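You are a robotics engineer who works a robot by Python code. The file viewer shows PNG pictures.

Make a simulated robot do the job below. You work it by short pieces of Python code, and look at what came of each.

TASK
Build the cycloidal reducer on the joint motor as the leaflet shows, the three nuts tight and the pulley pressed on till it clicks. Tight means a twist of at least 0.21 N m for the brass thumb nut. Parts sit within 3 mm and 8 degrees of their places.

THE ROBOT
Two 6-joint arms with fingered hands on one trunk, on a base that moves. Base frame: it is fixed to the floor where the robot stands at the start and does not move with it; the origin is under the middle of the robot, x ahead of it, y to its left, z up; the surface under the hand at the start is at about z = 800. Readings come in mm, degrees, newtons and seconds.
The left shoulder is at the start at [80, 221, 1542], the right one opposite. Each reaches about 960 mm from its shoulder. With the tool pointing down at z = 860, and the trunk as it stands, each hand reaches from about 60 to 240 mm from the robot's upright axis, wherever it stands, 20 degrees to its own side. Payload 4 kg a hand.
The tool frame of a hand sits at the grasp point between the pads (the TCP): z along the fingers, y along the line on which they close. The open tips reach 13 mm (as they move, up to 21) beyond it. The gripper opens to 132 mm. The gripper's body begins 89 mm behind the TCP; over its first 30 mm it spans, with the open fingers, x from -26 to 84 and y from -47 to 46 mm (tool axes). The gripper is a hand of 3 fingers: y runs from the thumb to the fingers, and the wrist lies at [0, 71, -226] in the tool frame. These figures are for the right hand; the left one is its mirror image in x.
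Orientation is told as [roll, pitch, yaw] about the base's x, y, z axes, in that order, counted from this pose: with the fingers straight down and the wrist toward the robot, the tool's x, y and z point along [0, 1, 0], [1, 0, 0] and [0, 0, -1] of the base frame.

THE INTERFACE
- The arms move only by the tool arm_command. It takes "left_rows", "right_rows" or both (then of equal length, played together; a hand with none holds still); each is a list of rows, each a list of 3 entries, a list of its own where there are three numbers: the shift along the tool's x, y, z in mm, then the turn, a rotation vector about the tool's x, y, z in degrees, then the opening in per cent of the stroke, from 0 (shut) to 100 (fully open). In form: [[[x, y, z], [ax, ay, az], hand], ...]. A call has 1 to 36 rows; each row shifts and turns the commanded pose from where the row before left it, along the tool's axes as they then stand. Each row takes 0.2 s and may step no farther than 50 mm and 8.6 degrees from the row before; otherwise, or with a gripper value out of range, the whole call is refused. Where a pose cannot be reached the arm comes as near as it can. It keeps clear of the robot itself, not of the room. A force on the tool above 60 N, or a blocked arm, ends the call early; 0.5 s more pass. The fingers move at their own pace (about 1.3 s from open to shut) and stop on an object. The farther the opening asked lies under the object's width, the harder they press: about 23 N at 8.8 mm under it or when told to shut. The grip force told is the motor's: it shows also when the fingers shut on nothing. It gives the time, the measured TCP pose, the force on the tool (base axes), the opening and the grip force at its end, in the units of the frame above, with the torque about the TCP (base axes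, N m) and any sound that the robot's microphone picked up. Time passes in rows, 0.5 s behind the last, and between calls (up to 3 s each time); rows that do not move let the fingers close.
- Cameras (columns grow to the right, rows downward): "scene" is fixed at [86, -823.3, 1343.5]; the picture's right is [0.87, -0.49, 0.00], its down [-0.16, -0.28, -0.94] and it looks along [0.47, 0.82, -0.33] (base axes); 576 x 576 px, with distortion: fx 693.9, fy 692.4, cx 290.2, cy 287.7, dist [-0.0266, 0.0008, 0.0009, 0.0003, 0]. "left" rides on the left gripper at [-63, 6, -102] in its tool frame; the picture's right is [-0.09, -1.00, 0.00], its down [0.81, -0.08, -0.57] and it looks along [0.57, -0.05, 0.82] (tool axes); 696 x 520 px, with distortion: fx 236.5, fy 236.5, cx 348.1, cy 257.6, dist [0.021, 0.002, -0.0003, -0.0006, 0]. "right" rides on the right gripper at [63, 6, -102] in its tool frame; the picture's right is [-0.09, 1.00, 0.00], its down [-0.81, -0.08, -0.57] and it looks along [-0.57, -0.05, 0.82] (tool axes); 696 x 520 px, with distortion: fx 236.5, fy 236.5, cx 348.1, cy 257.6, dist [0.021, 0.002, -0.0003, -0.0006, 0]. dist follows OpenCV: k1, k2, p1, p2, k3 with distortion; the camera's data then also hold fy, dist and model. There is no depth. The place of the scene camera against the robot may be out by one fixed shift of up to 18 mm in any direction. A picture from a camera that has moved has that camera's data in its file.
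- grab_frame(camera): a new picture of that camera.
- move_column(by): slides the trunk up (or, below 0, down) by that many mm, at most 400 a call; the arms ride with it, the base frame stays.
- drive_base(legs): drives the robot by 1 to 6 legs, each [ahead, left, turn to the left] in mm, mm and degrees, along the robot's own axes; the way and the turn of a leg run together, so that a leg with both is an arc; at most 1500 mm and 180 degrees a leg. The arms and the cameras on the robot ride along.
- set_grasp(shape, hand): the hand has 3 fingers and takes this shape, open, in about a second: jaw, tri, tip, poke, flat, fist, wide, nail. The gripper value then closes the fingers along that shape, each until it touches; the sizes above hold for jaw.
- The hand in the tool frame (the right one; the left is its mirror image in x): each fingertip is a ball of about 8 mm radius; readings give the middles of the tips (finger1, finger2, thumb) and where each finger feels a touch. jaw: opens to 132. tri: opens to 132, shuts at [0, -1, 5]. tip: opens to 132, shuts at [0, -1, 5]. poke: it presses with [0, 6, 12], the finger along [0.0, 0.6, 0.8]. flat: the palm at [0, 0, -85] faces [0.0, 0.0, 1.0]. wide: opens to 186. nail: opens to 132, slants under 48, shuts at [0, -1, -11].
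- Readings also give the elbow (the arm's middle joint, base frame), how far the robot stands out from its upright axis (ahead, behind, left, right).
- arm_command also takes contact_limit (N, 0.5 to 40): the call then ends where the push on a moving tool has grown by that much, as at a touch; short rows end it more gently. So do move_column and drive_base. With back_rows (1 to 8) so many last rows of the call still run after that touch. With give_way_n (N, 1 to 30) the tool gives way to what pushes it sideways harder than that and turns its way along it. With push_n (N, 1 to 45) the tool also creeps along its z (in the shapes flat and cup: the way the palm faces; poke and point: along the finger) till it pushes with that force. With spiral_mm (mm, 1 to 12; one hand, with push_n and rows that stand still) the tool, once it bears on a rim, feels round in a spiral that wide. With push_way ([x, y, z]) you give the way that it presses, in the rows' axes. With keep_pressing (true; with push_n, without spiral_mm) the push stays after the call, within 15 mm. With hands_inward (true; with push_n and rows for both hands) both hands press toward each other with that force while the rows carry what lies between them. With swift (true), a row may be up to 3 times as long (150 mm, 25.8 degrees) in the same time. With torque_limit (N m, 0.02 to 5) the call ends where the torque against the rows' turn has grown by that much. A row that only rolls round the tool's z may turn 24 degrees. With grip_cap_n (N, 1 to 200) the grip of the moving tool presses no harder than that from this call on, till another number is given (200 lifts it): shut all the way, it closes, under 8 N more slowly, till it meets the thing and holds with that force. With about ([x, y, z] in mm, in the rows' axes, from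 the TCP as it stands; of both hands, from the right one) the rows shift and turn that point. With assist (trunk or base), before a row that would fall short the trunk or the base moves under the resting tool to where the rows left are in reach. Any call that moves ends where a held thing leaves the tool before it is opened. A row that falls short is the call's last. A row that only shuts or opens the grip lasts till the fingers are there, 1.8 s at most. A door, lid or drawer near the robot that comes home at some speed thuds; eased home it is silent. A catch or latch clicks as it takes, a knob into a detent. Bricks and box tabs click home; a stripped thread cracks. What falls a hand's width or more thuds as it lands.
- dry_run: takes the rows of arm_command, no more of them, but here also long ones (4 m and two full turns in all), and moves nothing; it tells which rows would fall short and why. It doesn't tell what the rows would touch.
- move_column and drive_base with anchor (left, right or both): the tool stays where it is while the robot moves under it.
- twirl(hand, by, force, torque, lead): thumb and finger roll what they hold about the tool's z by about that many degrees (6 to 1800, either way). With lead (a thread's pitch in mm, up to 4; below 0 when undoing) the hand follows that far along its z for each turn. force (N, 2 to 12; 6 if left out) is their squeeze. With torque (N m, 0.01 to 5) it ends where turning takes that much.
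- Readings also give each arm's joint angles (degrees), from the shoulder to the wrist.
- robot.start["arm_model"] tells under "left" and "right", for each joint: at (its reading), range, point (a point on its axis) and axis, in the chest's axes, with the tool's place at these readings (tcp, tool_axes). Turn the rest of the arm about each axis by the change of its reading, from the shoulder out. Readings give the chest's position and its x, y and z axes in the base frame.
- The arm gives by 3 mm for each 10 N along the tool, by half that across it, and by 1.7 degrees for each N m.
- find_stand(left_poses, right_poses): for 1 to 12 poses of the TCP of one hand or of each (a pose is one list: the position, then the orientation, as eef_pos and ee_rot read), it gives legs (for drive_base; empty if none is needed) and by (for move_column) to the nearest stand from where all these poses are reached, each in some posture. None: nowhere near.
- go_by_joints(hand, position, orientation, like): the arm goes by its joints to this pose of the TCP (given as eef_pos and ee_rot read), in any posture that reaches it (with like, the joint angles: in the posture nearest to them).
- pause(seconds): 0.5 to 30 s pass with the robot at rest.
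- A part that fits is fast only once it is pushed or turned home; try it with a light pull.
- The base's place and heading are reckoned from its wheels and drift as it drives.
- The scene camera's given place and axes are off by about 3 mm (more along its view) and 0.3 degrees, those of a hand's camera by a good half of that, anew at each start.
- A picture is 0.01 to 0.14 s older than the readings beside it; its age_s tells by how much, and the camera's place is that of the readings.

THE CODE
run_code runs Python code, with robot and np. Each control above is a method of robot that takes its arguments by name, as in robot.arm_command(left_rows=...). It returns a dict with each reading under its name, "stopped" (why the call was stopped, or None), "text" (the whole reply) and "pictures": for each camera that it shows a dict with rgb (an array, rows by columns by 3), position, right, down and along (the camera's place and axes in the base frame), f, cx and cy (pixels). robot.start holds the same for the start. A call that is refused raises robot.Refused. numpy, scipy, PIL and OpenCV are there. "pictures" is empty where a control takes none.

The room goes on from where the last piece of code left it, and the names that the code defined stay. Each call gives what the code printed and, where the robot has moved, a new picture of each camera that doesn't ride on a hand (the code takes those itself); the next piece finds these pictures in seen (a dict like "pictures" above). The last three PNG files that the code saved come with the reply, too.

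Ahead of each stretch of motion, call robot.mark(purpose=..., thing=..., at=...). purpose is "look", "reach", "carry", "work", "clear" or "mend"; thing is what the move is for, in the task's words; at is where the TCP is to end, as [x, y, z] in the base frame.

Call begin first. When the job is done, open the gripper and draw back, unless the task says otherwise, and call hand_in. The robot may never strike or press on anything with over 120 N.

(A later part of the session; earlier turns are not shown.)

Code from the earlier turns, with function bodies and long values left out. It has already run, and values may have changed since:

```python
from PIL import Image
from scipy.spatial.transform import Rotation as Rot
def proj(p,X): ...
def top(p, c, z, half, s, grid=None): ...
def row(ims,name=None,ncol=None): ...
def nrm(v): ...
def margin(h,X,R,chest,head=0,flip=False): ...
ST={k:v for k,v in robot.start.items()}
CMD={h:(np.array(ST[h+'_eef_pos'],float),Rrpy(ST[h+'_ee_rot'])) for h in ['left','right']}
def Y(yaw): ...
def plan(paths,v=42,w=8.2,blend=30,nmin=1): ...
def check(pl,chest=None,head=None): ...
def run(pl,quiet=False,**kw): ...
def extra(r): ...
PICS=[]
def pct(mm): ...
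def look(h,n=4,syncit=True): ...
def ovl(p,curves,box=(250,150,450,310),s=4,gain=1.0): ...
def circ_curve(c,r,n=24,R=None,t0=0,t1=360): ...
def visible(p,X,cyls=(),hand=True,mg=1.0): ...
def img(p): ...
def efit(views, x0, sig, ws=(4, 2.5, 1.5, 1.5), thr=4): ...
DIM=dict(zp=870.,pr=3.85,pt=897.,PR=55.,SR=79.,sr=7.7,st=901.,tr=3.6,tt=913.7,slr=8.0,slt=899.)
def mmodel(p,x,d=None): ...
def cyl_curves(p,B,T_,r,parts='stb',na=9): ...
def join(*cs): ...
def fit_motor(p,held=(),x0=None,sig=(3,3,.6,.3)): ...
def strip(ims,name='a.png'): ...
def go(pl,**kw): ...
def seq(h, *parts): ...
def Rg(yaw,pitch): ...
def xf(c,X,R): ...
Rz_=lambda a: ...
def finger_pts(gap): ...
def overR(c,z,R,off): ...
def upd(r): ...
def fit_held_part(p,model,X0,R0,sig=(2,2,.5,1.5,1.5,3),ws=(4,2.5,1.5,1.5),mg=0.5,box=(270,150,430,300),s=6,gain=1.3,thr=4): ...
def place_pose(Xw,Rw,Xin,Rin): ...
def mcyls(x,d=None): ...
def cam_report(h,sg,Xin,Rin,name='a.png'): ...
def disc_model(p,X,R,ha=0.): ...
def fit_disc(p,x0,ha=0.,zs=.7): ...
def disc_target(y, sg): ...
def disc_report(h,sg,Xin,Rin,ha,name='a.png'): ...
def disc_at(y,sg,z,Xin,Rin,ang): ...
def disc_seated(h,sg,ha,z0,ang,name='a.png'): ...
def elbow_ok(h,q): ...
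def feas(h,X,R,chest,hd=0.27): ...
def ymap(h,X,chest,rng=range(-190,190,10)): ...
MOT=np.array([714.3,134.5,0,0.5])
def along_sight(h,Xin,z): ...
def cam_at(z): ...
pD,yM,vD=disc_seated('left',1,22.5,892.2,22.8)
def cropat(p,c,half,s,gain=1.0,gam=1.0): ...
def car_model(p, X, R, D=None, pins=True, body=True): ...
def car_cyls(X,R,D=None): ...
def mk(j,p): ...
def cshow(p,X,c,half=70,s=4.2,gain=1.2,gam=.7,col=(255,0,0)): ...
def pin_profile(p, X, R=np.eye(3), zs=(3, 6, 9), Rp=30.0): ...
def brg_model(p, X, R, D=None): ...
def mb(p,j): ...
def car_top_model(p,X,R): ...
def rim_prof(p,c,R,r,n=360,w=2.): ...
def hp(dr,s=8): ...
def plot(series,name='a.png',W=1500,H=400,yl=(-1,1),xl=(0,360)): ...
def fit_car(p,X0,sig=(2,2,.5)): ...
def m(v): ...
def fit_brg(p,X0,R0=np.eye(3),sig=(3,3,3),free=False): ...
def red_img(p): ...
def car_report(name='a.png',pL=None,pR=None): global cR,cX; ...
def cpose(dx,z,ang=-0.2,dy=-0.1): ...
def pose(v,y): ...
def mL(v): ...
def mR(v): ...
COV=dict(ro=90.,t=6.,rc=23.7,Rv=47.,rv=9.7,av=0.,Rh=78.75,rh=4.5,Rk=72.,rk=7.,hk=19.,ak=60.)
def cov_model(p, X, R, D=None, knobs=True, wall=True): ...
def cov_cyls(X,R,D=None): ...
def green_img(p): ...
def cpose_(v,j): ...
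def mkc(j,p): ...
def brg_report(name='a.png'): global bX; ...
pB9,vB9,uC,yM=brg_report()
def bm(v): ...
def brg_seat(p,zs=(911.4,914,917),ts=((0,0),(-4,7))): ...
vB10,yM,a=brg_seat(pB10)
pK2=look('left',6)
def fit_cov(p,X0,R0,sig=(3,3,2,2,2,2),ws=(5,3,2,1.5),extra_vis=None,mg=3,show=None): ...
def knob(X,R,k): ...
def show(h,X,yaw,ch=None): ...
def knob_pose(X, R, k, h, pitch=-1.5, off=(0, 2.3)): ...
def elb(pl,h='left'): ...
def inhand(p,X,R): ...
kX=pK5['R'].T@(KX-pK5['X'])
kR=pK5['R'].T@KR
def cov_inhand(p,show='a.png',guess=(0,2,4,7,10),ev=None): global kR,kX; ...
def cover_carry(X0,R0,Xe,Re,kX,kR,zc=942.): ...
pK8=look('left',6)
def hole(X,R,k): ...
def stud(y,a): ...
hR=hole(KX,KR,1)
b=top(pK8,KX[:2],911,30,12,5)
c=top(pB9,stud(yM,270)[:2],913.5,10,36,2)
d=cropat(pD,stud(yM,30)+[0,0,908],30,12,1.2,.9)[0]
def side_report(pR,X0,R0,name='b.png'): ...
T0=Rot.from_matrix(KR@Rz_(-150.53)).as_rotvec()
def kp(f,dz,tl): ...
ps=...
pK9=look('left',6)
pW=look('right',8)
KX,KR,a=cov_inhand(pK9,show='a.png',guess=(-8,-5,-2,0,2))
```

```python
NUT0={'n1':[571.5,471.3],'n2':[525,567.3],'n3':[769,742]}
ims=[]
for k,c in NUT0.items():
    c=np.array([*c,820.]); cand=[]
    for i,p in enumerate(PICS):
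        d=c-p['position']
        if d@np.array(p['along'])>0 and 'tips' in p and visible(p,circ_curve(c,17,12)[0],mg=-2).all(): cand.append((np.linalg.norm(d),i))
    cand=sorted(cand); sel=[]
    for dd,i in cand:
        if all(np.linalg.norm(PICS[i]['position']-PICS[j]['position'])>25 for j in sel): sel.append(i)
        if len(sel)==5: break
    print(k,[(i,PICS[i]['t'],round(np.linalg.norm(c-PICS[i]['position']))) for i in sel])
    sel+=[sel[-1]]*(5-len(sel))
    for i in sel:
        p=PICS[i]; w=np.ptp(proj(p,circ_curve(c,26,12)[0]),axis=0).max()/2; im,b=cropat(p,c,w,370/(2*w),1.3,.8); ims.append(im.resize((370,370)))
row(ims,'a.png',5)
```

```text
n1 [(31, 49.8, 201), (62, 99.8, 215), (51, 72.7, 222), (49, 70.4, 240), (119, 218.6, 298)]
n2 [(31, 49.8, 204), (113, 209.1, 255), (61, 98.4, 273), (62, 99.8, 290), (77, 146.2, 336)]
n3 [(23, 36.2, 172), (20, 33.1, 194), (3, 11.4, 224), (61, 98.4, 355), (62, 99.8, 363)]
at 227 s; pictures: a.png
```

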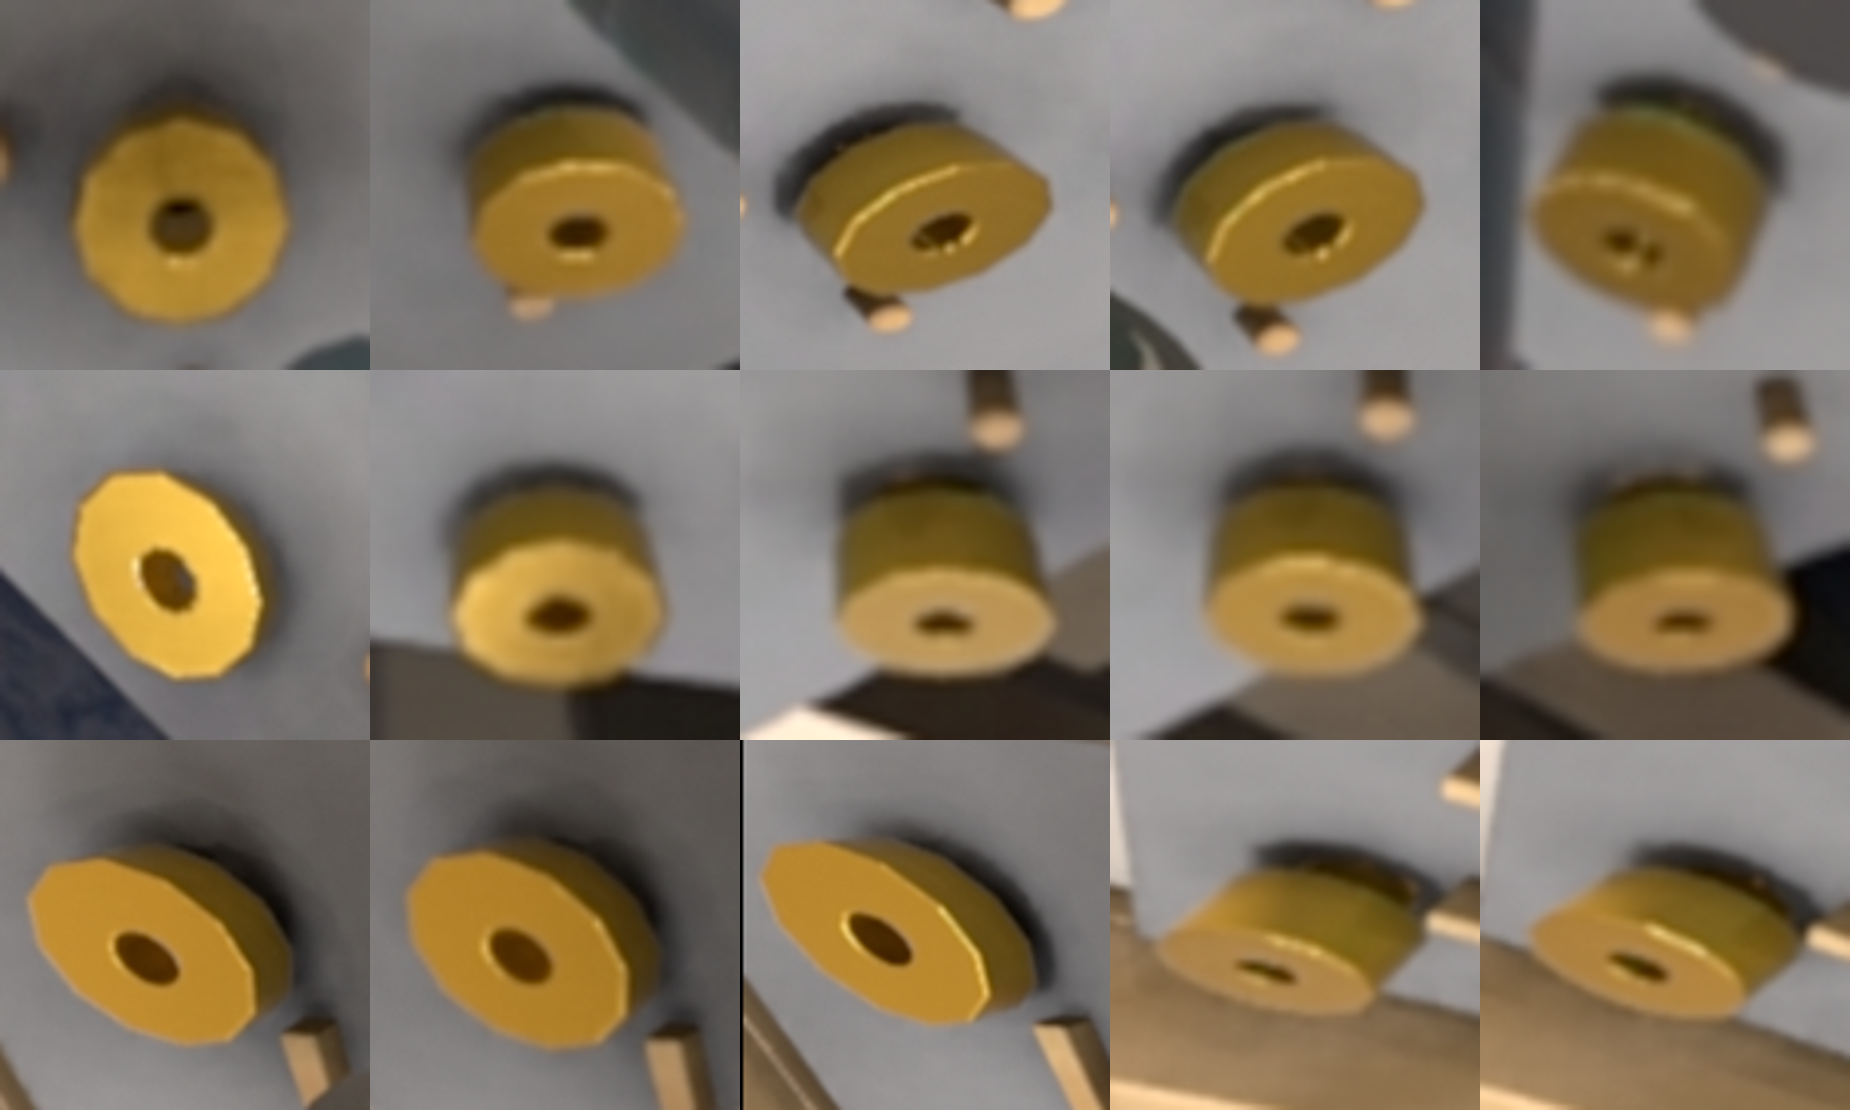

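```python
NUT=dict(r=15.3,rb=4.2,hh=11.,h=15.5)
def nut_model(p,X,R,D=None,bottom=True):
    D={**NUT,**(D or {})}; cam=R.T@(p['position']-X); Ps=[];Ts=[]
    for k in range(12):
        a,b=np.radians([30*k,30*k+30]); A=D['r']*np.array([np.cos(a),np.sin(a),0]); B=D['r']*np.array([np.cos(b),np.sin(b),0]); t=nrm(B-A)
        for u in (.2,.5,.8): Ps.append(A+(B-A)*u-[0,0,.3]); Ts.append(t)
        if bottom:
            for u in (.25,.75): Ps.append(A+(B-A)*u-[0,0,D['hh']]); Ts.append(t)
    return join(xf((np.array(Ps),np.array(Ts)),X,R),circ_curve(X,D['rb'],14,R))
def nut_vis(p,X,R,Q,D=None,mg=1.):
    D={**NUT,**(D or {})}; L=(Q-X)@R; cam=R.T@(p['position']-X); rad=L[:,:2]/(np.linalg.norm(L[:,:2],axis=1)[:,None]+1e-9)
    facing=(rad*(cam[:2]-L[:,:2])).sum(1)>3
    return visible(p,Q,mg=mg)&((L[:,2]>-2)|facing)
def brass_img(p):
    q=dict(p); a=img(p); g=(.5*(a[...,0]+a[...,1])-a[...,2]); q['f32']=np.dstack([g*1.5,g*1.5,a.mean(-1)*.8]).astype(np.float32); q.pop('g',None); return q
NP={}; ims=[]
for k,sel in {'n1':(31,62,51,49,119),'n2':(31,113,61,62),'n3':(23,20,3,61)}.items():
    def ps_(v,j): return v[:3]+v[7+3*j:10+3*j],Rz_(v[3])
    def mk(j,p): return (brass_img(p),lambda v:nut_model(p,*ps_(v,j),dict(r=v[4],rb=v[5],hh=v[6])),lambda v,Q:nut_vis(p,*ps_(v,j),Q,mg=-2))
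    views=[mk(j,PICS[i]) for j,i in enumerate(sel)]; best=None
    for a0 in (0,10,20):
        v,inf=efit(views,np.r_[NUT0[k],826.7,a0,15.3,4.2,11,np.zeros(3*len(sel))],np.r_[3,3,2,8,1,.5,2,np.tile([1.2,1.2,.6],len(sel))],ws=(5,3,2,1.5))
        if best is None or inf['med']<best[1]['med']: best=(v,inf)
    v,inf=best; NP[k]=v[:4]; print(k,v[:7],inf['n'],inf['med'],v[7:].reshape(-1,3).round(1).tolist())
    for j,i in enumerate(sel[:4]):
        p=PICS[i]; w=np.ptp(proj(p,circ_curve(v[:3],26,12)[0]),axis=0).max()/2; ims.append(cshow(p,views[j][1](v)[0][inf['D'][j][0]],v[:3]-[0,0,5],w,420/(2*w),1.3,.8).resize((420,420)))
row(ims,'a.png',4)
top(pK2,[600,500],819,110,6,20).save('b.png')
```

```text
n1 [568.88 470.59 826.63   1.25  14.96   3.81   9.55] 293 0.2 [[0.2, -0.8, -0.6], [0.7, 0.5, -0.2], [-0.9, 0.4, 0.1], [-0.4, -0.5, 0.4], [-0.1, 0.3, 0.2]]
n2 [522.84 566.74 826.85  17.88  14.82   3.91   9.84] 238 0.24 [[-0.7, -0.7, -0.5], [-1.5, 0.6, -0.0], [1.1, 0.2, 0.2], [0.7, -0.2, 0.3]]
n3 [766.96 743.35 826.83   7.68  15.14   4.02   9.78] 242 0.15 [[-0.6, -0.2, 0.8], [-0.6, 0.4, -0.1], [0.4, 0.7, -0.6], [0.5, -0.7, -0.1]]
at 227 s; pictures: a.png, b.png
```

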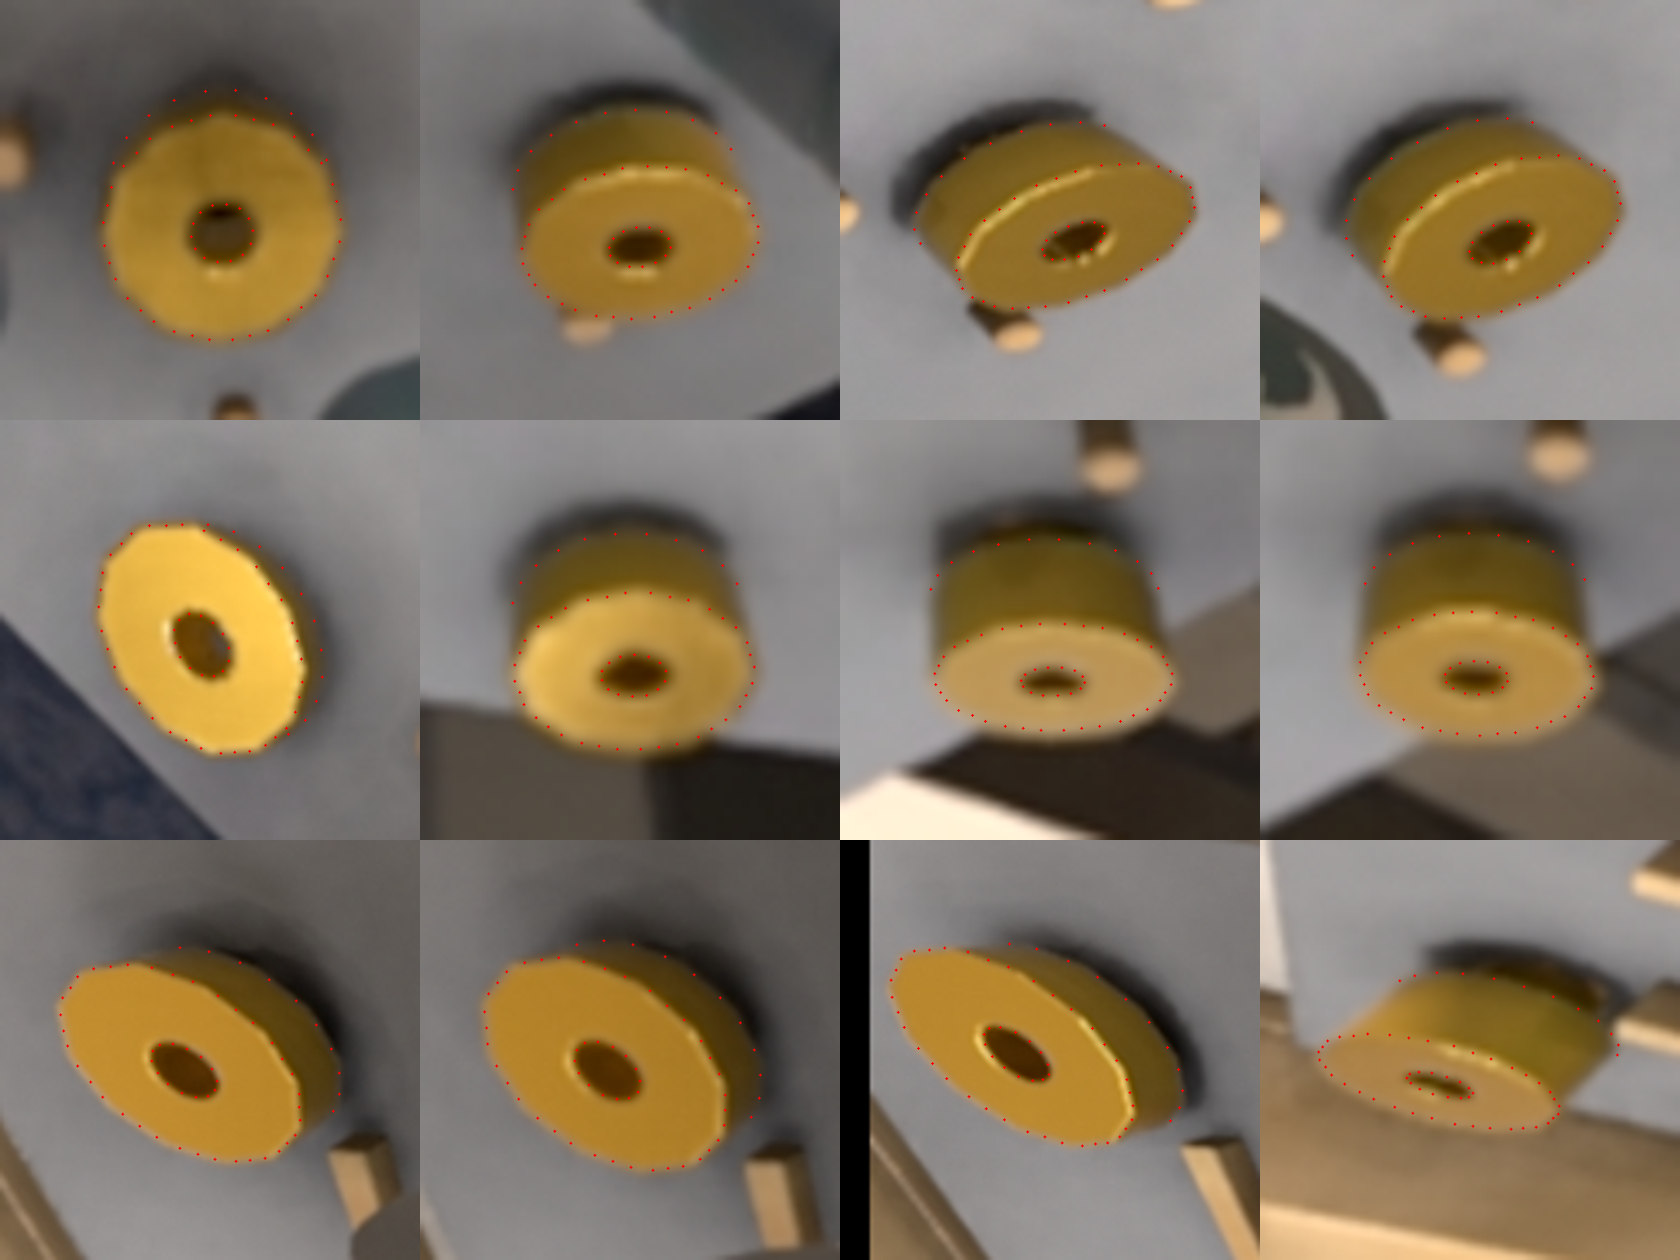

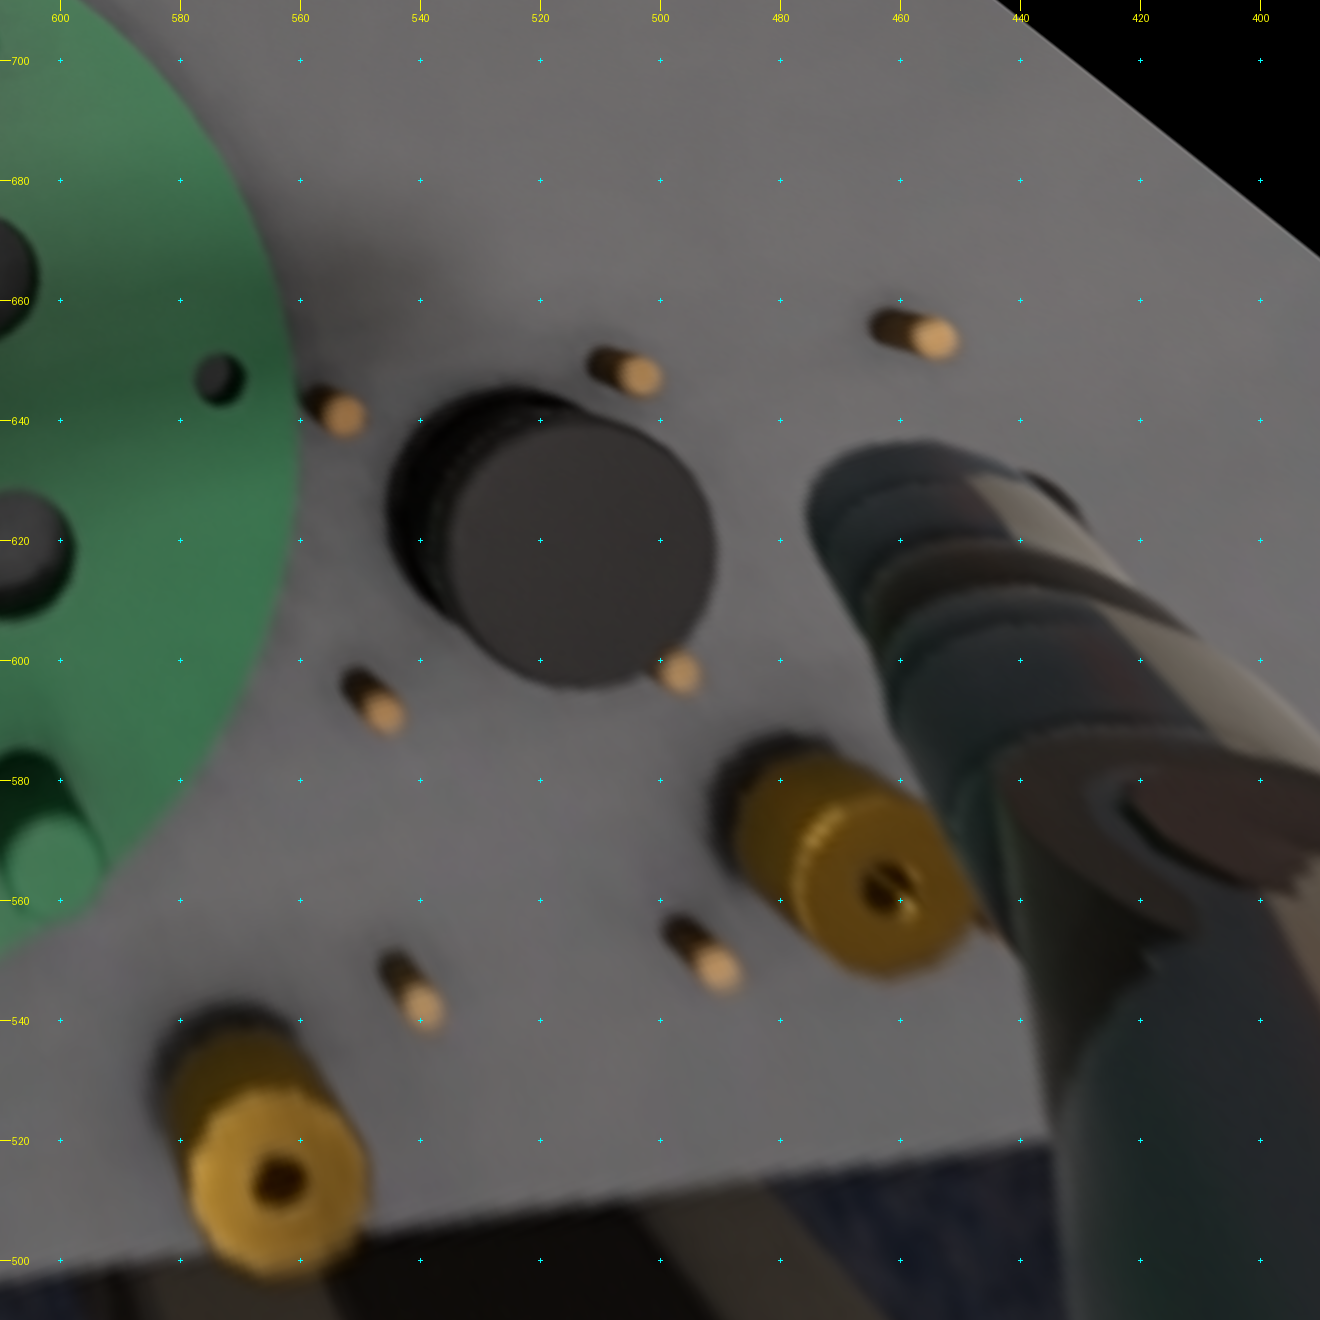

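```python
NUT.update(r=15.05,rb=3.95,hh=9.7,h=15.4)
PEGS=np.array([(641,552.5),(647.5,503),(653.7,454),(591,546),(597.7,496.6),(604,447),(542,540),(548.3,490.3),(554.6,441)])
MOT[:2]=[714.8,134.6]
STUD={k:stud(MOT,a)[:2] for k,a in (('F',30),('L',150),('R',270))}; print(STUD)
def yrange(h,X,ch,y0,el=40,mg=4):
    def ok(y):
        m,q=margin(h,np.array(X,float),Rg(y,-1),ch,.3); return (q is not None and m>mg and elbow_ok(h,q)>el),q
    best=None
    for s in sorted(np.arange(y0-80,y0+81,5),key=lambda s:abs(s-y0)):
        o,q=ok(s)
        if o: break
    else: return None
    out=[]
    for d in (-5,5):
        y,qq=s,q
        while True:
            o,q2=ok(y+d)
            if not o or np.abs(q2-qq).max()>30: break
            y+=d; qq=q2
        out.append(int(y))
    return out
ch=np.array(ST['chest position'])
for d in [(0,0,0),(0,-80,0),(0,-140,0),(-50,-140,0),(0,-80,40),(0,-200,0),(0,0,-60),(0,-100,-60)]:
    c=ch+d; print(d,'L:',{k:yrange('left',[*v,925],c,70) for k,v in STUD.items()},{k:yrange('left',[*v[:2],828],c,70) for k,v in NP.items()},'pul',yrange('left',[623,521,828],c,70),'mot',yrange('left',[715,135,935],c,70))
print('R:',{k:yrange('right',[*v,925],ch,-130) for k,v in STUD.items()})
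```

```text
{'F': array([782.65, 174.57]), 'L': array([646.26, 173.38]), 'R': array([715.49,  55.85])}
(0, 0, 0) L: {'F': [10, 120], 'L': [-5, 105], 'R': [55, 110]} {'n1': [0, 130], 'n2': [5, 55], 'n3': [50, 190]} pul [20, 150] mot [-15, 110]
(0, -80, 0) L: {'F': [5, 125], 'L': [10, 110], 'R': [-5, 110]} {'n1': [15, 155], 'n2': None, 'n3': [-140, 200]} pul [40, 75] mot [5, 115]
(0, -140, 0) L: {'F': [20, 130], 'L': [20, 115], 'R': [-5, 115]} {'n1': None, 'n2': None, 'n3': [-135, 210]} pul [55, 80] mot [20, 120]
(-50, -140, 0) L: {'F': [10, 135], 'L': [25, 125], 'R': [-35, 120]} {'n1': [40, 70], 'n2': None, 'n3': [85, 205]} pul [55, 120] mot [20, 125]
(0, -80, 40) L: {'F': [-215, 125], 'L': [-5, 115], 'R': [20, 115]} {'n1': [-195, 155], 'n2': None, 'n3': [-140, 205]} pul [-175, 90] mot [-25, 115]
(0, -200, 0) L: {'F': [35, 135], 'L': [30, 125], 'R': [10, 120]} {'n1': None, 'n2': [95, 100], 'n3': [95, 215]} pul [70, 105] mot [30, 125]
(0, 0, -60) L: {'F': [0, 120], 'L': [15, 105], 'R': [25, 105]} {'n1': [25, 130], 'n2': [40, 50], 'n3': [80, 190]} pul [45, 150] mot [5, 110]
(0, -100, -60) L: {'F': [30, 125], 'L': [30, 110], 'R': [10, 110]} {'n1': [50, 55], 'n2': None, 'n3': [90, 205]} pul None mot [30, 115]
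R: {'F': [-170, -70], 'L': [-170, -165], 'R': [-160, -95]}
at 227 s; pictures: none, as the robot has not moved
```

```python
X,R=CMD['left']; RN=Rg(38,-1.3); XN=overR(NP['n1'][:2],849,RN,(0,1.1))
pl=seq('left',('grip',pct(22)),('path',[(X+[0,0,34],R,pct(26)),([600,330,935],Rg(35,-3),pct(32)),(XN+[2,-6,30],RN,pct(33)),(XN,RN,pct(33))],dict(v=46,blend=30)))
check(pl); print(elb(pl))
robot.mark(purpose='clear',thing='green cover',at=[float(v) for v in X+[0,0,34]])
r=go({'left':pl['left'][:1]}) if False else None
robot.mark(purpose='reach',thing='brass thumb nut',at=[float(v) for v in XN])
r=go(pl,grip_cap_n=10)
def fit_nut(p,X0,a0=None,sig=(2.5,2.5,.7),tilt=False,R0=np.eye(3),quiet=False):
    q=brass_img(p); best=None
    for a in ((0,10,20) if a0 is None else (a0,)):
        pose=lambda v:(v[:3],(Rot.from_rotvec(np.radians([v[4],v[5],0])).as_matrix() if tilt else np.eye(3))@R0@Rz_(v[3]))
        v,inf=efit([(q,lambda v:nut_model(p,*pose(v),bottom=False),lambda v,Q:nut_vis(p,*pose(v),Q,mg=0.))],np.r_[X0,a,[0,0] if tilt else []],np.r_[sig,8,[4,4] if tilt else []],ws=(5,3,2,1.5))
        if best is None or inf['med']/inf['n']<best[1]['med']/best[1]['n']: best=(v,inf,pose(v))
    v,inf,(X,R)=best
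    if not quiet: print('nut',v,inf['n'],inf['med'],'in tool',p['R'].T@(X-p['X']),'axis',np.round(p['R'].T@R[:,2],3))
    return X,R,cshow(p,nut_model(p,X,R,bottom=False)[0][inf['D'][0][0]],X,75,6,1.3,.8,col=(0,255,255))
pN=look('left',6); nXw,nRw,a=fit_nut(pN,NP['n1'][:3])
pW=look('right',8); Xc,Rc,y=side_report(pW,KX-[0,0,1.5],Rz_(150.6)); strip([a,Image.open('b.png').resize((900,900))])
```

```text
left 12 margins [33, 29, 24, 21, 19, 17, 15, 15, 15, 14, 15, 17] end q [-26.25 -21.48 100.56  34.6  -97.19  62.77]
[161, 158, 144, 128, 116, 111, 110, 112, 114, 112, 108, 106]
left pos [565.9 469.8 850. ] rot [0.0, -1.4, 38.2] d(cmd) [-2.04 -0.06  1.  ] [ 0.06 -0.08  0.2 ] F [0.0, 0.4, 0.6] T [-0.02, 0.01, 0.01] gap 33.2 grip 0.1
t 230.3 stopped None chest [341.5, 389.9, 1540.8]
  > left joints allow a turn about the tool's z of: [40.0, -80.0]
nut [569.31 470.61 826.83   0.78] 50 0.13 in tool [-1.45  2.11 22.79] axis [-0.    0.02 -1.  ]
right motor [715.31 136.05   0.62   0.5 ] n 85 0.25 [0.24 0.43 0.31 0.01]
side: cover-motor [0.39 0.88] top z 906.481203415071 angle 0.29 normal [  0.1  -0.1 100. ] 277 0.21 [0.14 0.36 0.14 0.07 0.06 0.06]
at 230 s; pictures: scene, b.png, a.png
```

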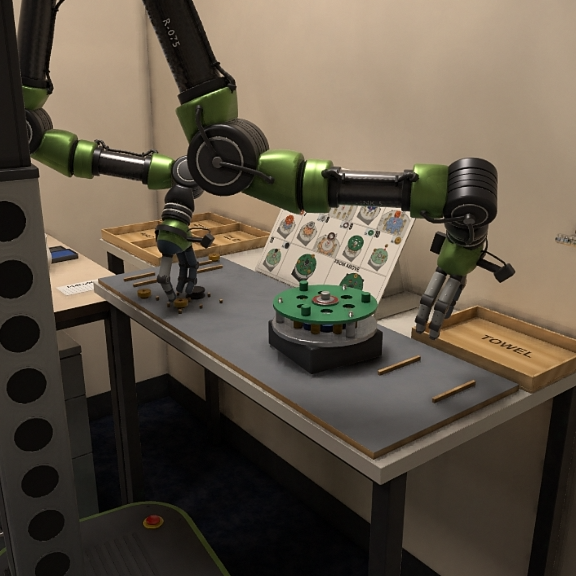

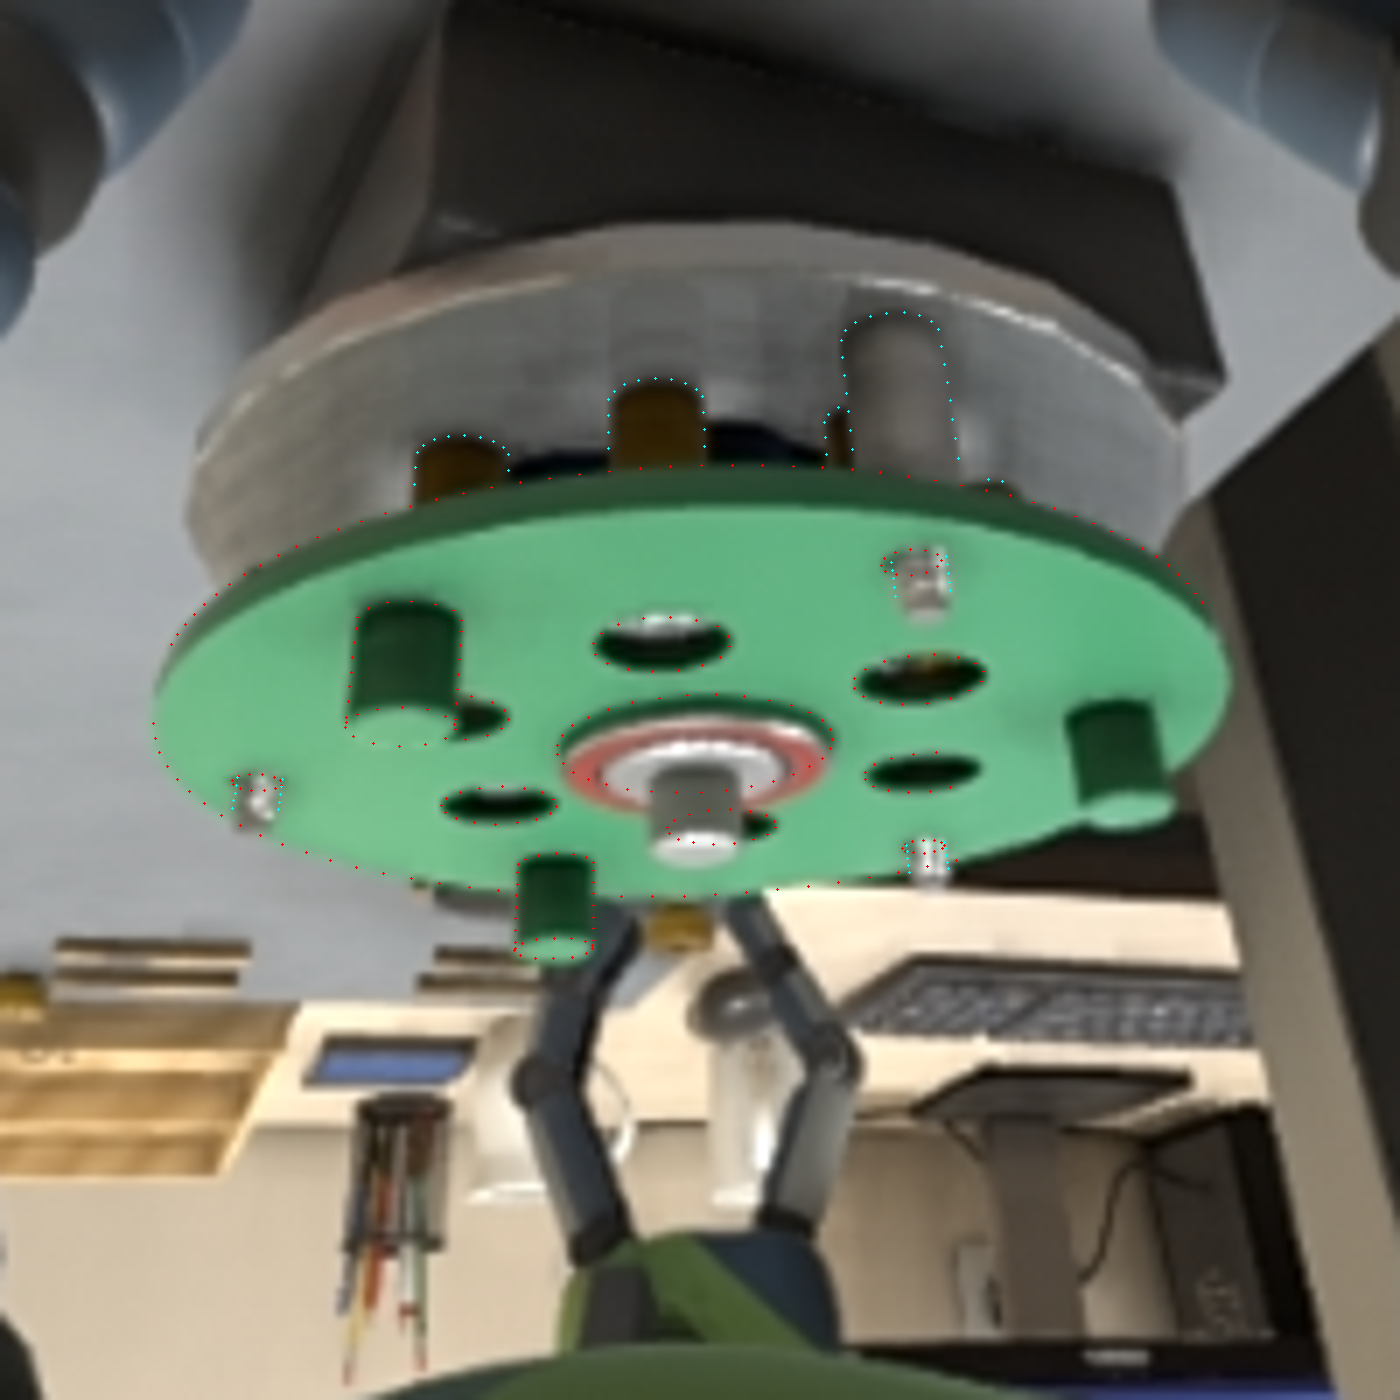

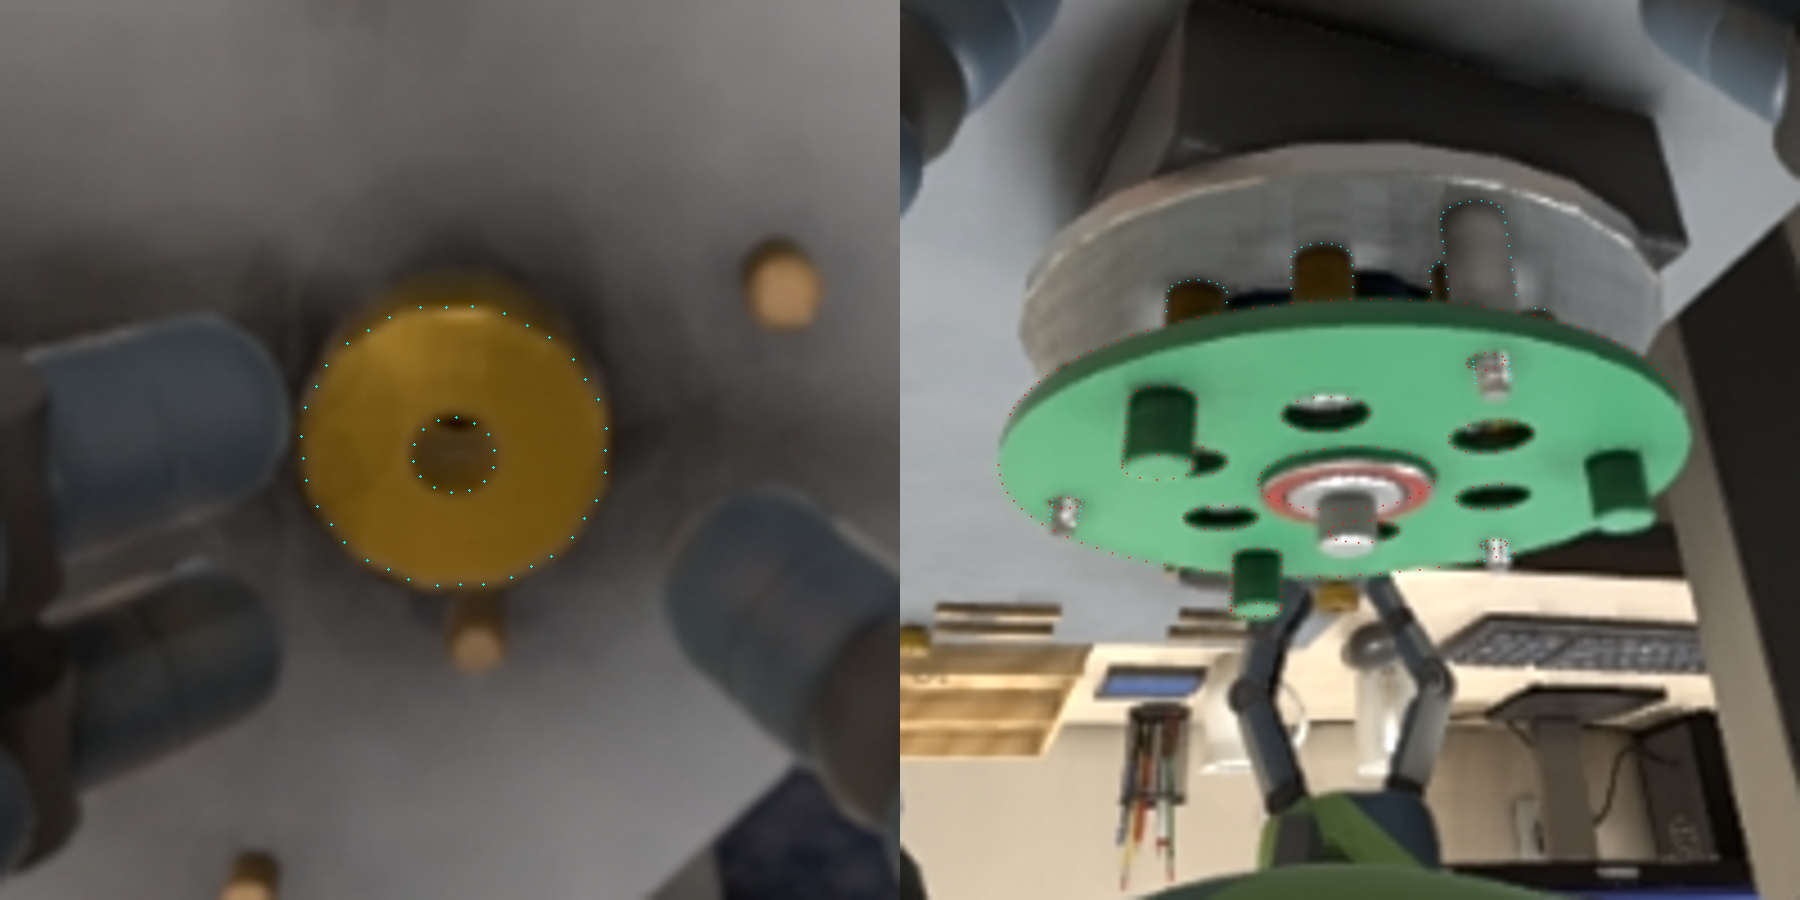

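```python
def pick_nut(nXw,RN,gap=32,cap=8):
    XN=overR(nXw[:2],nXw[2]+1.0,RN,(0,1.1))
    pl=plan({'left':[(XN+[0,0,13],RN,pct(gap)),(XN,RN,pct(gap))]},v=9,blend=4)
    r=go(pl,contact_limit=3)
    r=run({'left':[(*CMD['left'],0.)]},grip_cap_n=cap); extra(r)
    p=look('left',6); X,R,a=fit_nut(p,p['X']+p['R']@[0,1.1,1.0],sig=(2,2,1.5),tilt=True); a.save('a.png'); print(ST['left_fingertips'],ST['left_touch'])
    return p,X,R
pN,nXw,nRw=pick_nut(nXw,RN)
```

```text
left pos [567.4 471.4 827.4] rot [0.0, -1.6, 38.1] d(cmd) [-0.96  1.53 -0.43] [ 0.18 -0.24  0.1 ] F [0.2, -0.2, 0.0] T [0.0, 0.0, -0.01] gap 33.2 grip 0.0
t 231.8 stopped None chest [341.1, 390.1, 1540.8]
  > left joints allow a turn about the tool's z of: [60.0, -80.0]
left pos [567.4 471.3 827.2] rot [0.0, -1.6, 38.1] d(cmd) [-0.96  1.43 -0.63] [ 0.18 -0.24  0.1 ] F [0.0, 0.5, -0.8] T [-0.01, 0.03, -0.02] gap 21.9 grip 5.8
t 233.0 stopped None chest [341.1, 390.1, 1540.7]
  > left joints allow a turn about the tool's z of: [60.0, -80.0]
nut [569.71 472.61 826.59  30.3    0.97   1.46] 45 0.09 in tool [0.22 2.52 0.49] axis [-0.03  0.04 -1.  ]
[[-11.7, 19.0, 5.0], [11.9, 19.1, 4.9], [-0.3, -18.0, 3.6]] [[-7.0, 15.1, 4.8], [6.2, 14.6, 5.2], [0.6, -12.4, 3.5]]
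at 233 s; pictures: scene, a.png
```

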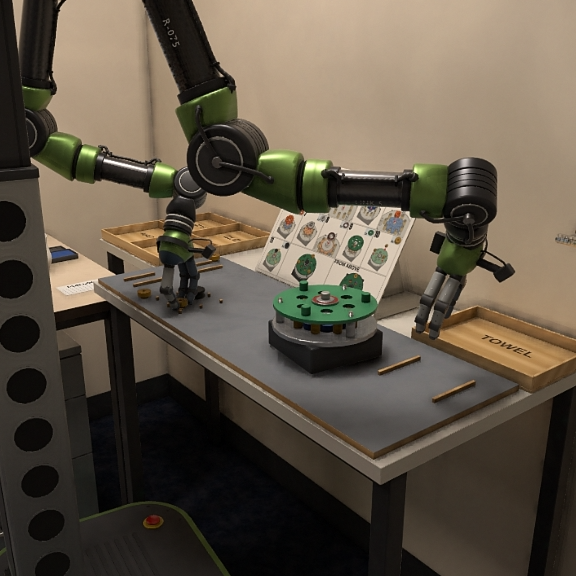

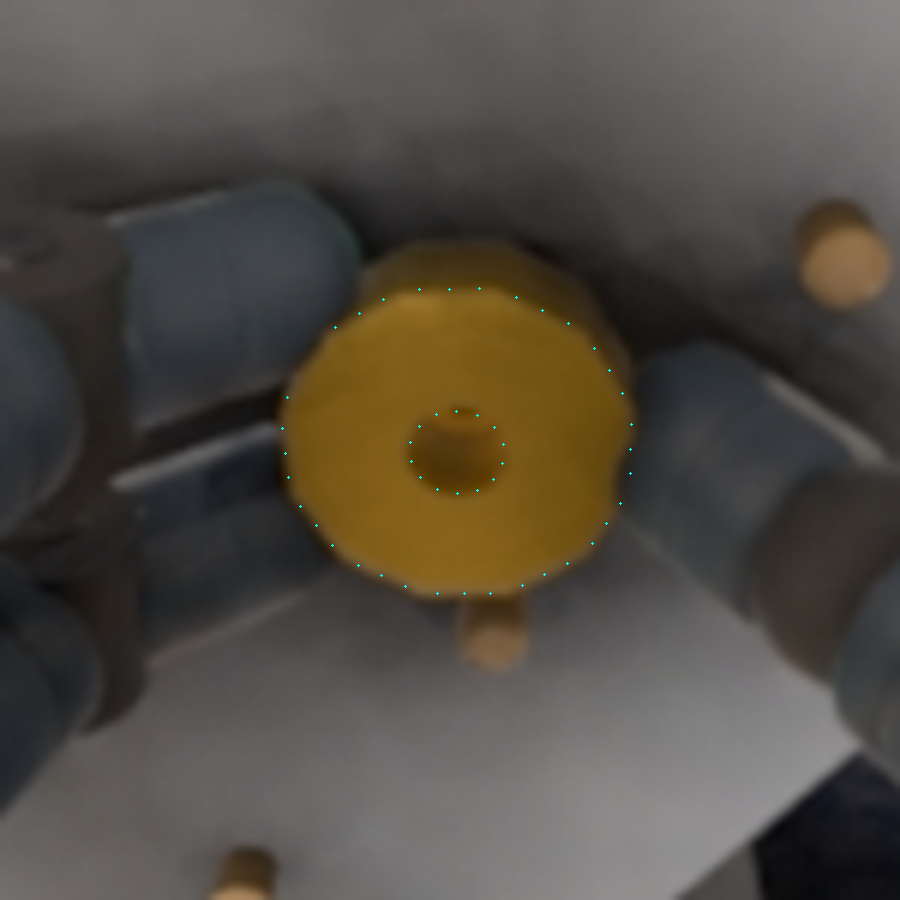

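```python
nX=pN['R'].T@(nXw-pN['X']); nR=pN['R'].T@Rz_(30.3)
def nut_goal(c,ztop,yaw):
    # level nut, tool at this yaw
    R0=Y(yaw); a=Rot.from_matrix(R0@nR).as_euler('ZYX',degrees=True)[0]; return place_pose([c[0],c[1],ztop],Rz_(a),nX,nR)
XG,RG=nut_goal(STUD['L'],932.5,100); X,R=CMD['left']
pl=plan({'left':[(X+[0,0,45],None,None),([612,310,940],Rg(72,-1.5),None),(XG+[-3,10,18],RG,None),(XG,RG,None)]},v=42,blend=25); check(pl); print(elb(pl))
robot.mark(purpose='carry',thing='brass thumb nut',at=[float(v) for v in XG-[0,0,4]])
r=go(pl)
KSX=np.array([714.8,134.6,906.4]); KSR=Rz_(150.7); PLACED={}
def cov_seen(p,nuts=()):
    # the seated cover in this picture
    q=green_img(p); cy=[(c[0],c[1],906.4,c[2],15.5) for c in nuts]+[(714.8,134.6,906,911.5,24.5),(714.8,134.6,906,923.4,8)]
    def pose(v): return KSX+v[:3],KSR@Rz_(v[3])
    def m(v):
        X,R=pose(v); D=COV; cs=[circ_curve(X,D['ro'],90)]
        at=lambda r,a:X+R@[r*np.cos(np.radians(a)),r*np.sin(np.radians(a)),0]
        for k in range(6): cs.append(circ_curve(at(D['Rv'],D['av']+60*k),D['rv'],20))
        for k in range(3): B=at(D['Rk'],60+120*k); cs.append(cyl_curves(p,B,B+[0,0,D['hk']],D['rk'],'sbt',7))
        return join(*cs)
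    v,inf=efit([(q,m,lambda v,Q:visible(p,Q,cov_cyls(*pose(v))+cy,mg=2))],np.zeros(4),(3,3,1.5,.15),ws=(5,3,2,1.5)); X,R=pose(v)
    H={k:hole(X,R,j) for k,j in (('L',0),('R',1),('F',2))}
    return X,R,H,inf,m(v)[0][inf['D'][0][0]]
def nut_report(k,name='a.png',guess=None,tilt=True,p=None):
    p=p or look('left',6); Xn,Rn,a=fit_nut(p,p['X']+p['R']@(nX if guess is None else guess),sig=(2,2,1.5),tilt=tilt)
    X,R,H,inf,Q=cov_seen(p,[Xn]+list(PLACED.values()))
    print('cover',X,inf['n'],inf['med'],'| nut-hole',Xn[:2]-H[k][:2],'foot-hole',(Xn-15.4*Rn[:,2]-H[k]),'nut top over cover',round(Xn[2]-X[2],2))
    strip([a,ovl(p,[(Q,(255,0,0))],(60,0,636,440),2.05,1.2)],name); return p,Xn,Rn,H[k]
pN,nXw,nRw,hL=nut_report('L')
pW=look('right',8); cropat(pW,[*STUD['L'],920],40,12,1.1,.9)[0].save('b.png')
```

```text
left 11 margins [18, 17, 23, 28, 33, 37, 42, 33, 22, 15, 16] end q [-59.95   8.4   85.25  15.03 -57.93 155.8 ]
[107, 112, 115, 116, 115, 112, 110, 108, 108, 111, 112]
left pos [649.2 170.1 934.4] rot [0.1, -1.5, 99.8] d(cmd) [ 2.29 -0.83  1.48] [-0.05  0.08 -0.19] F [0.2, 0.2, 0.0] T [-0.02, 0.0, 0.02] gap 20.7 grip 8.0
t 235.9 stopped None chest [340.5, 389.8, 1540.7]
  > left joints allow a turn about the tool's z of: [110.0, -10.0]
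nut [647.2  171.71 931.14   4.41   0.67   2.23] 42 0.19 in tool [1.69 2.04 3.11] axis [-0.03  0.01 -1.  ]
cover [714.52 134.81 906.22] 167 0.24 | nut-hole [ 1.41 -1.54] foot-hole [ 0.81 -1.36  9.53] nut top over cover 24.92
at 236 s; pictures: scene, a.png, b.png
```

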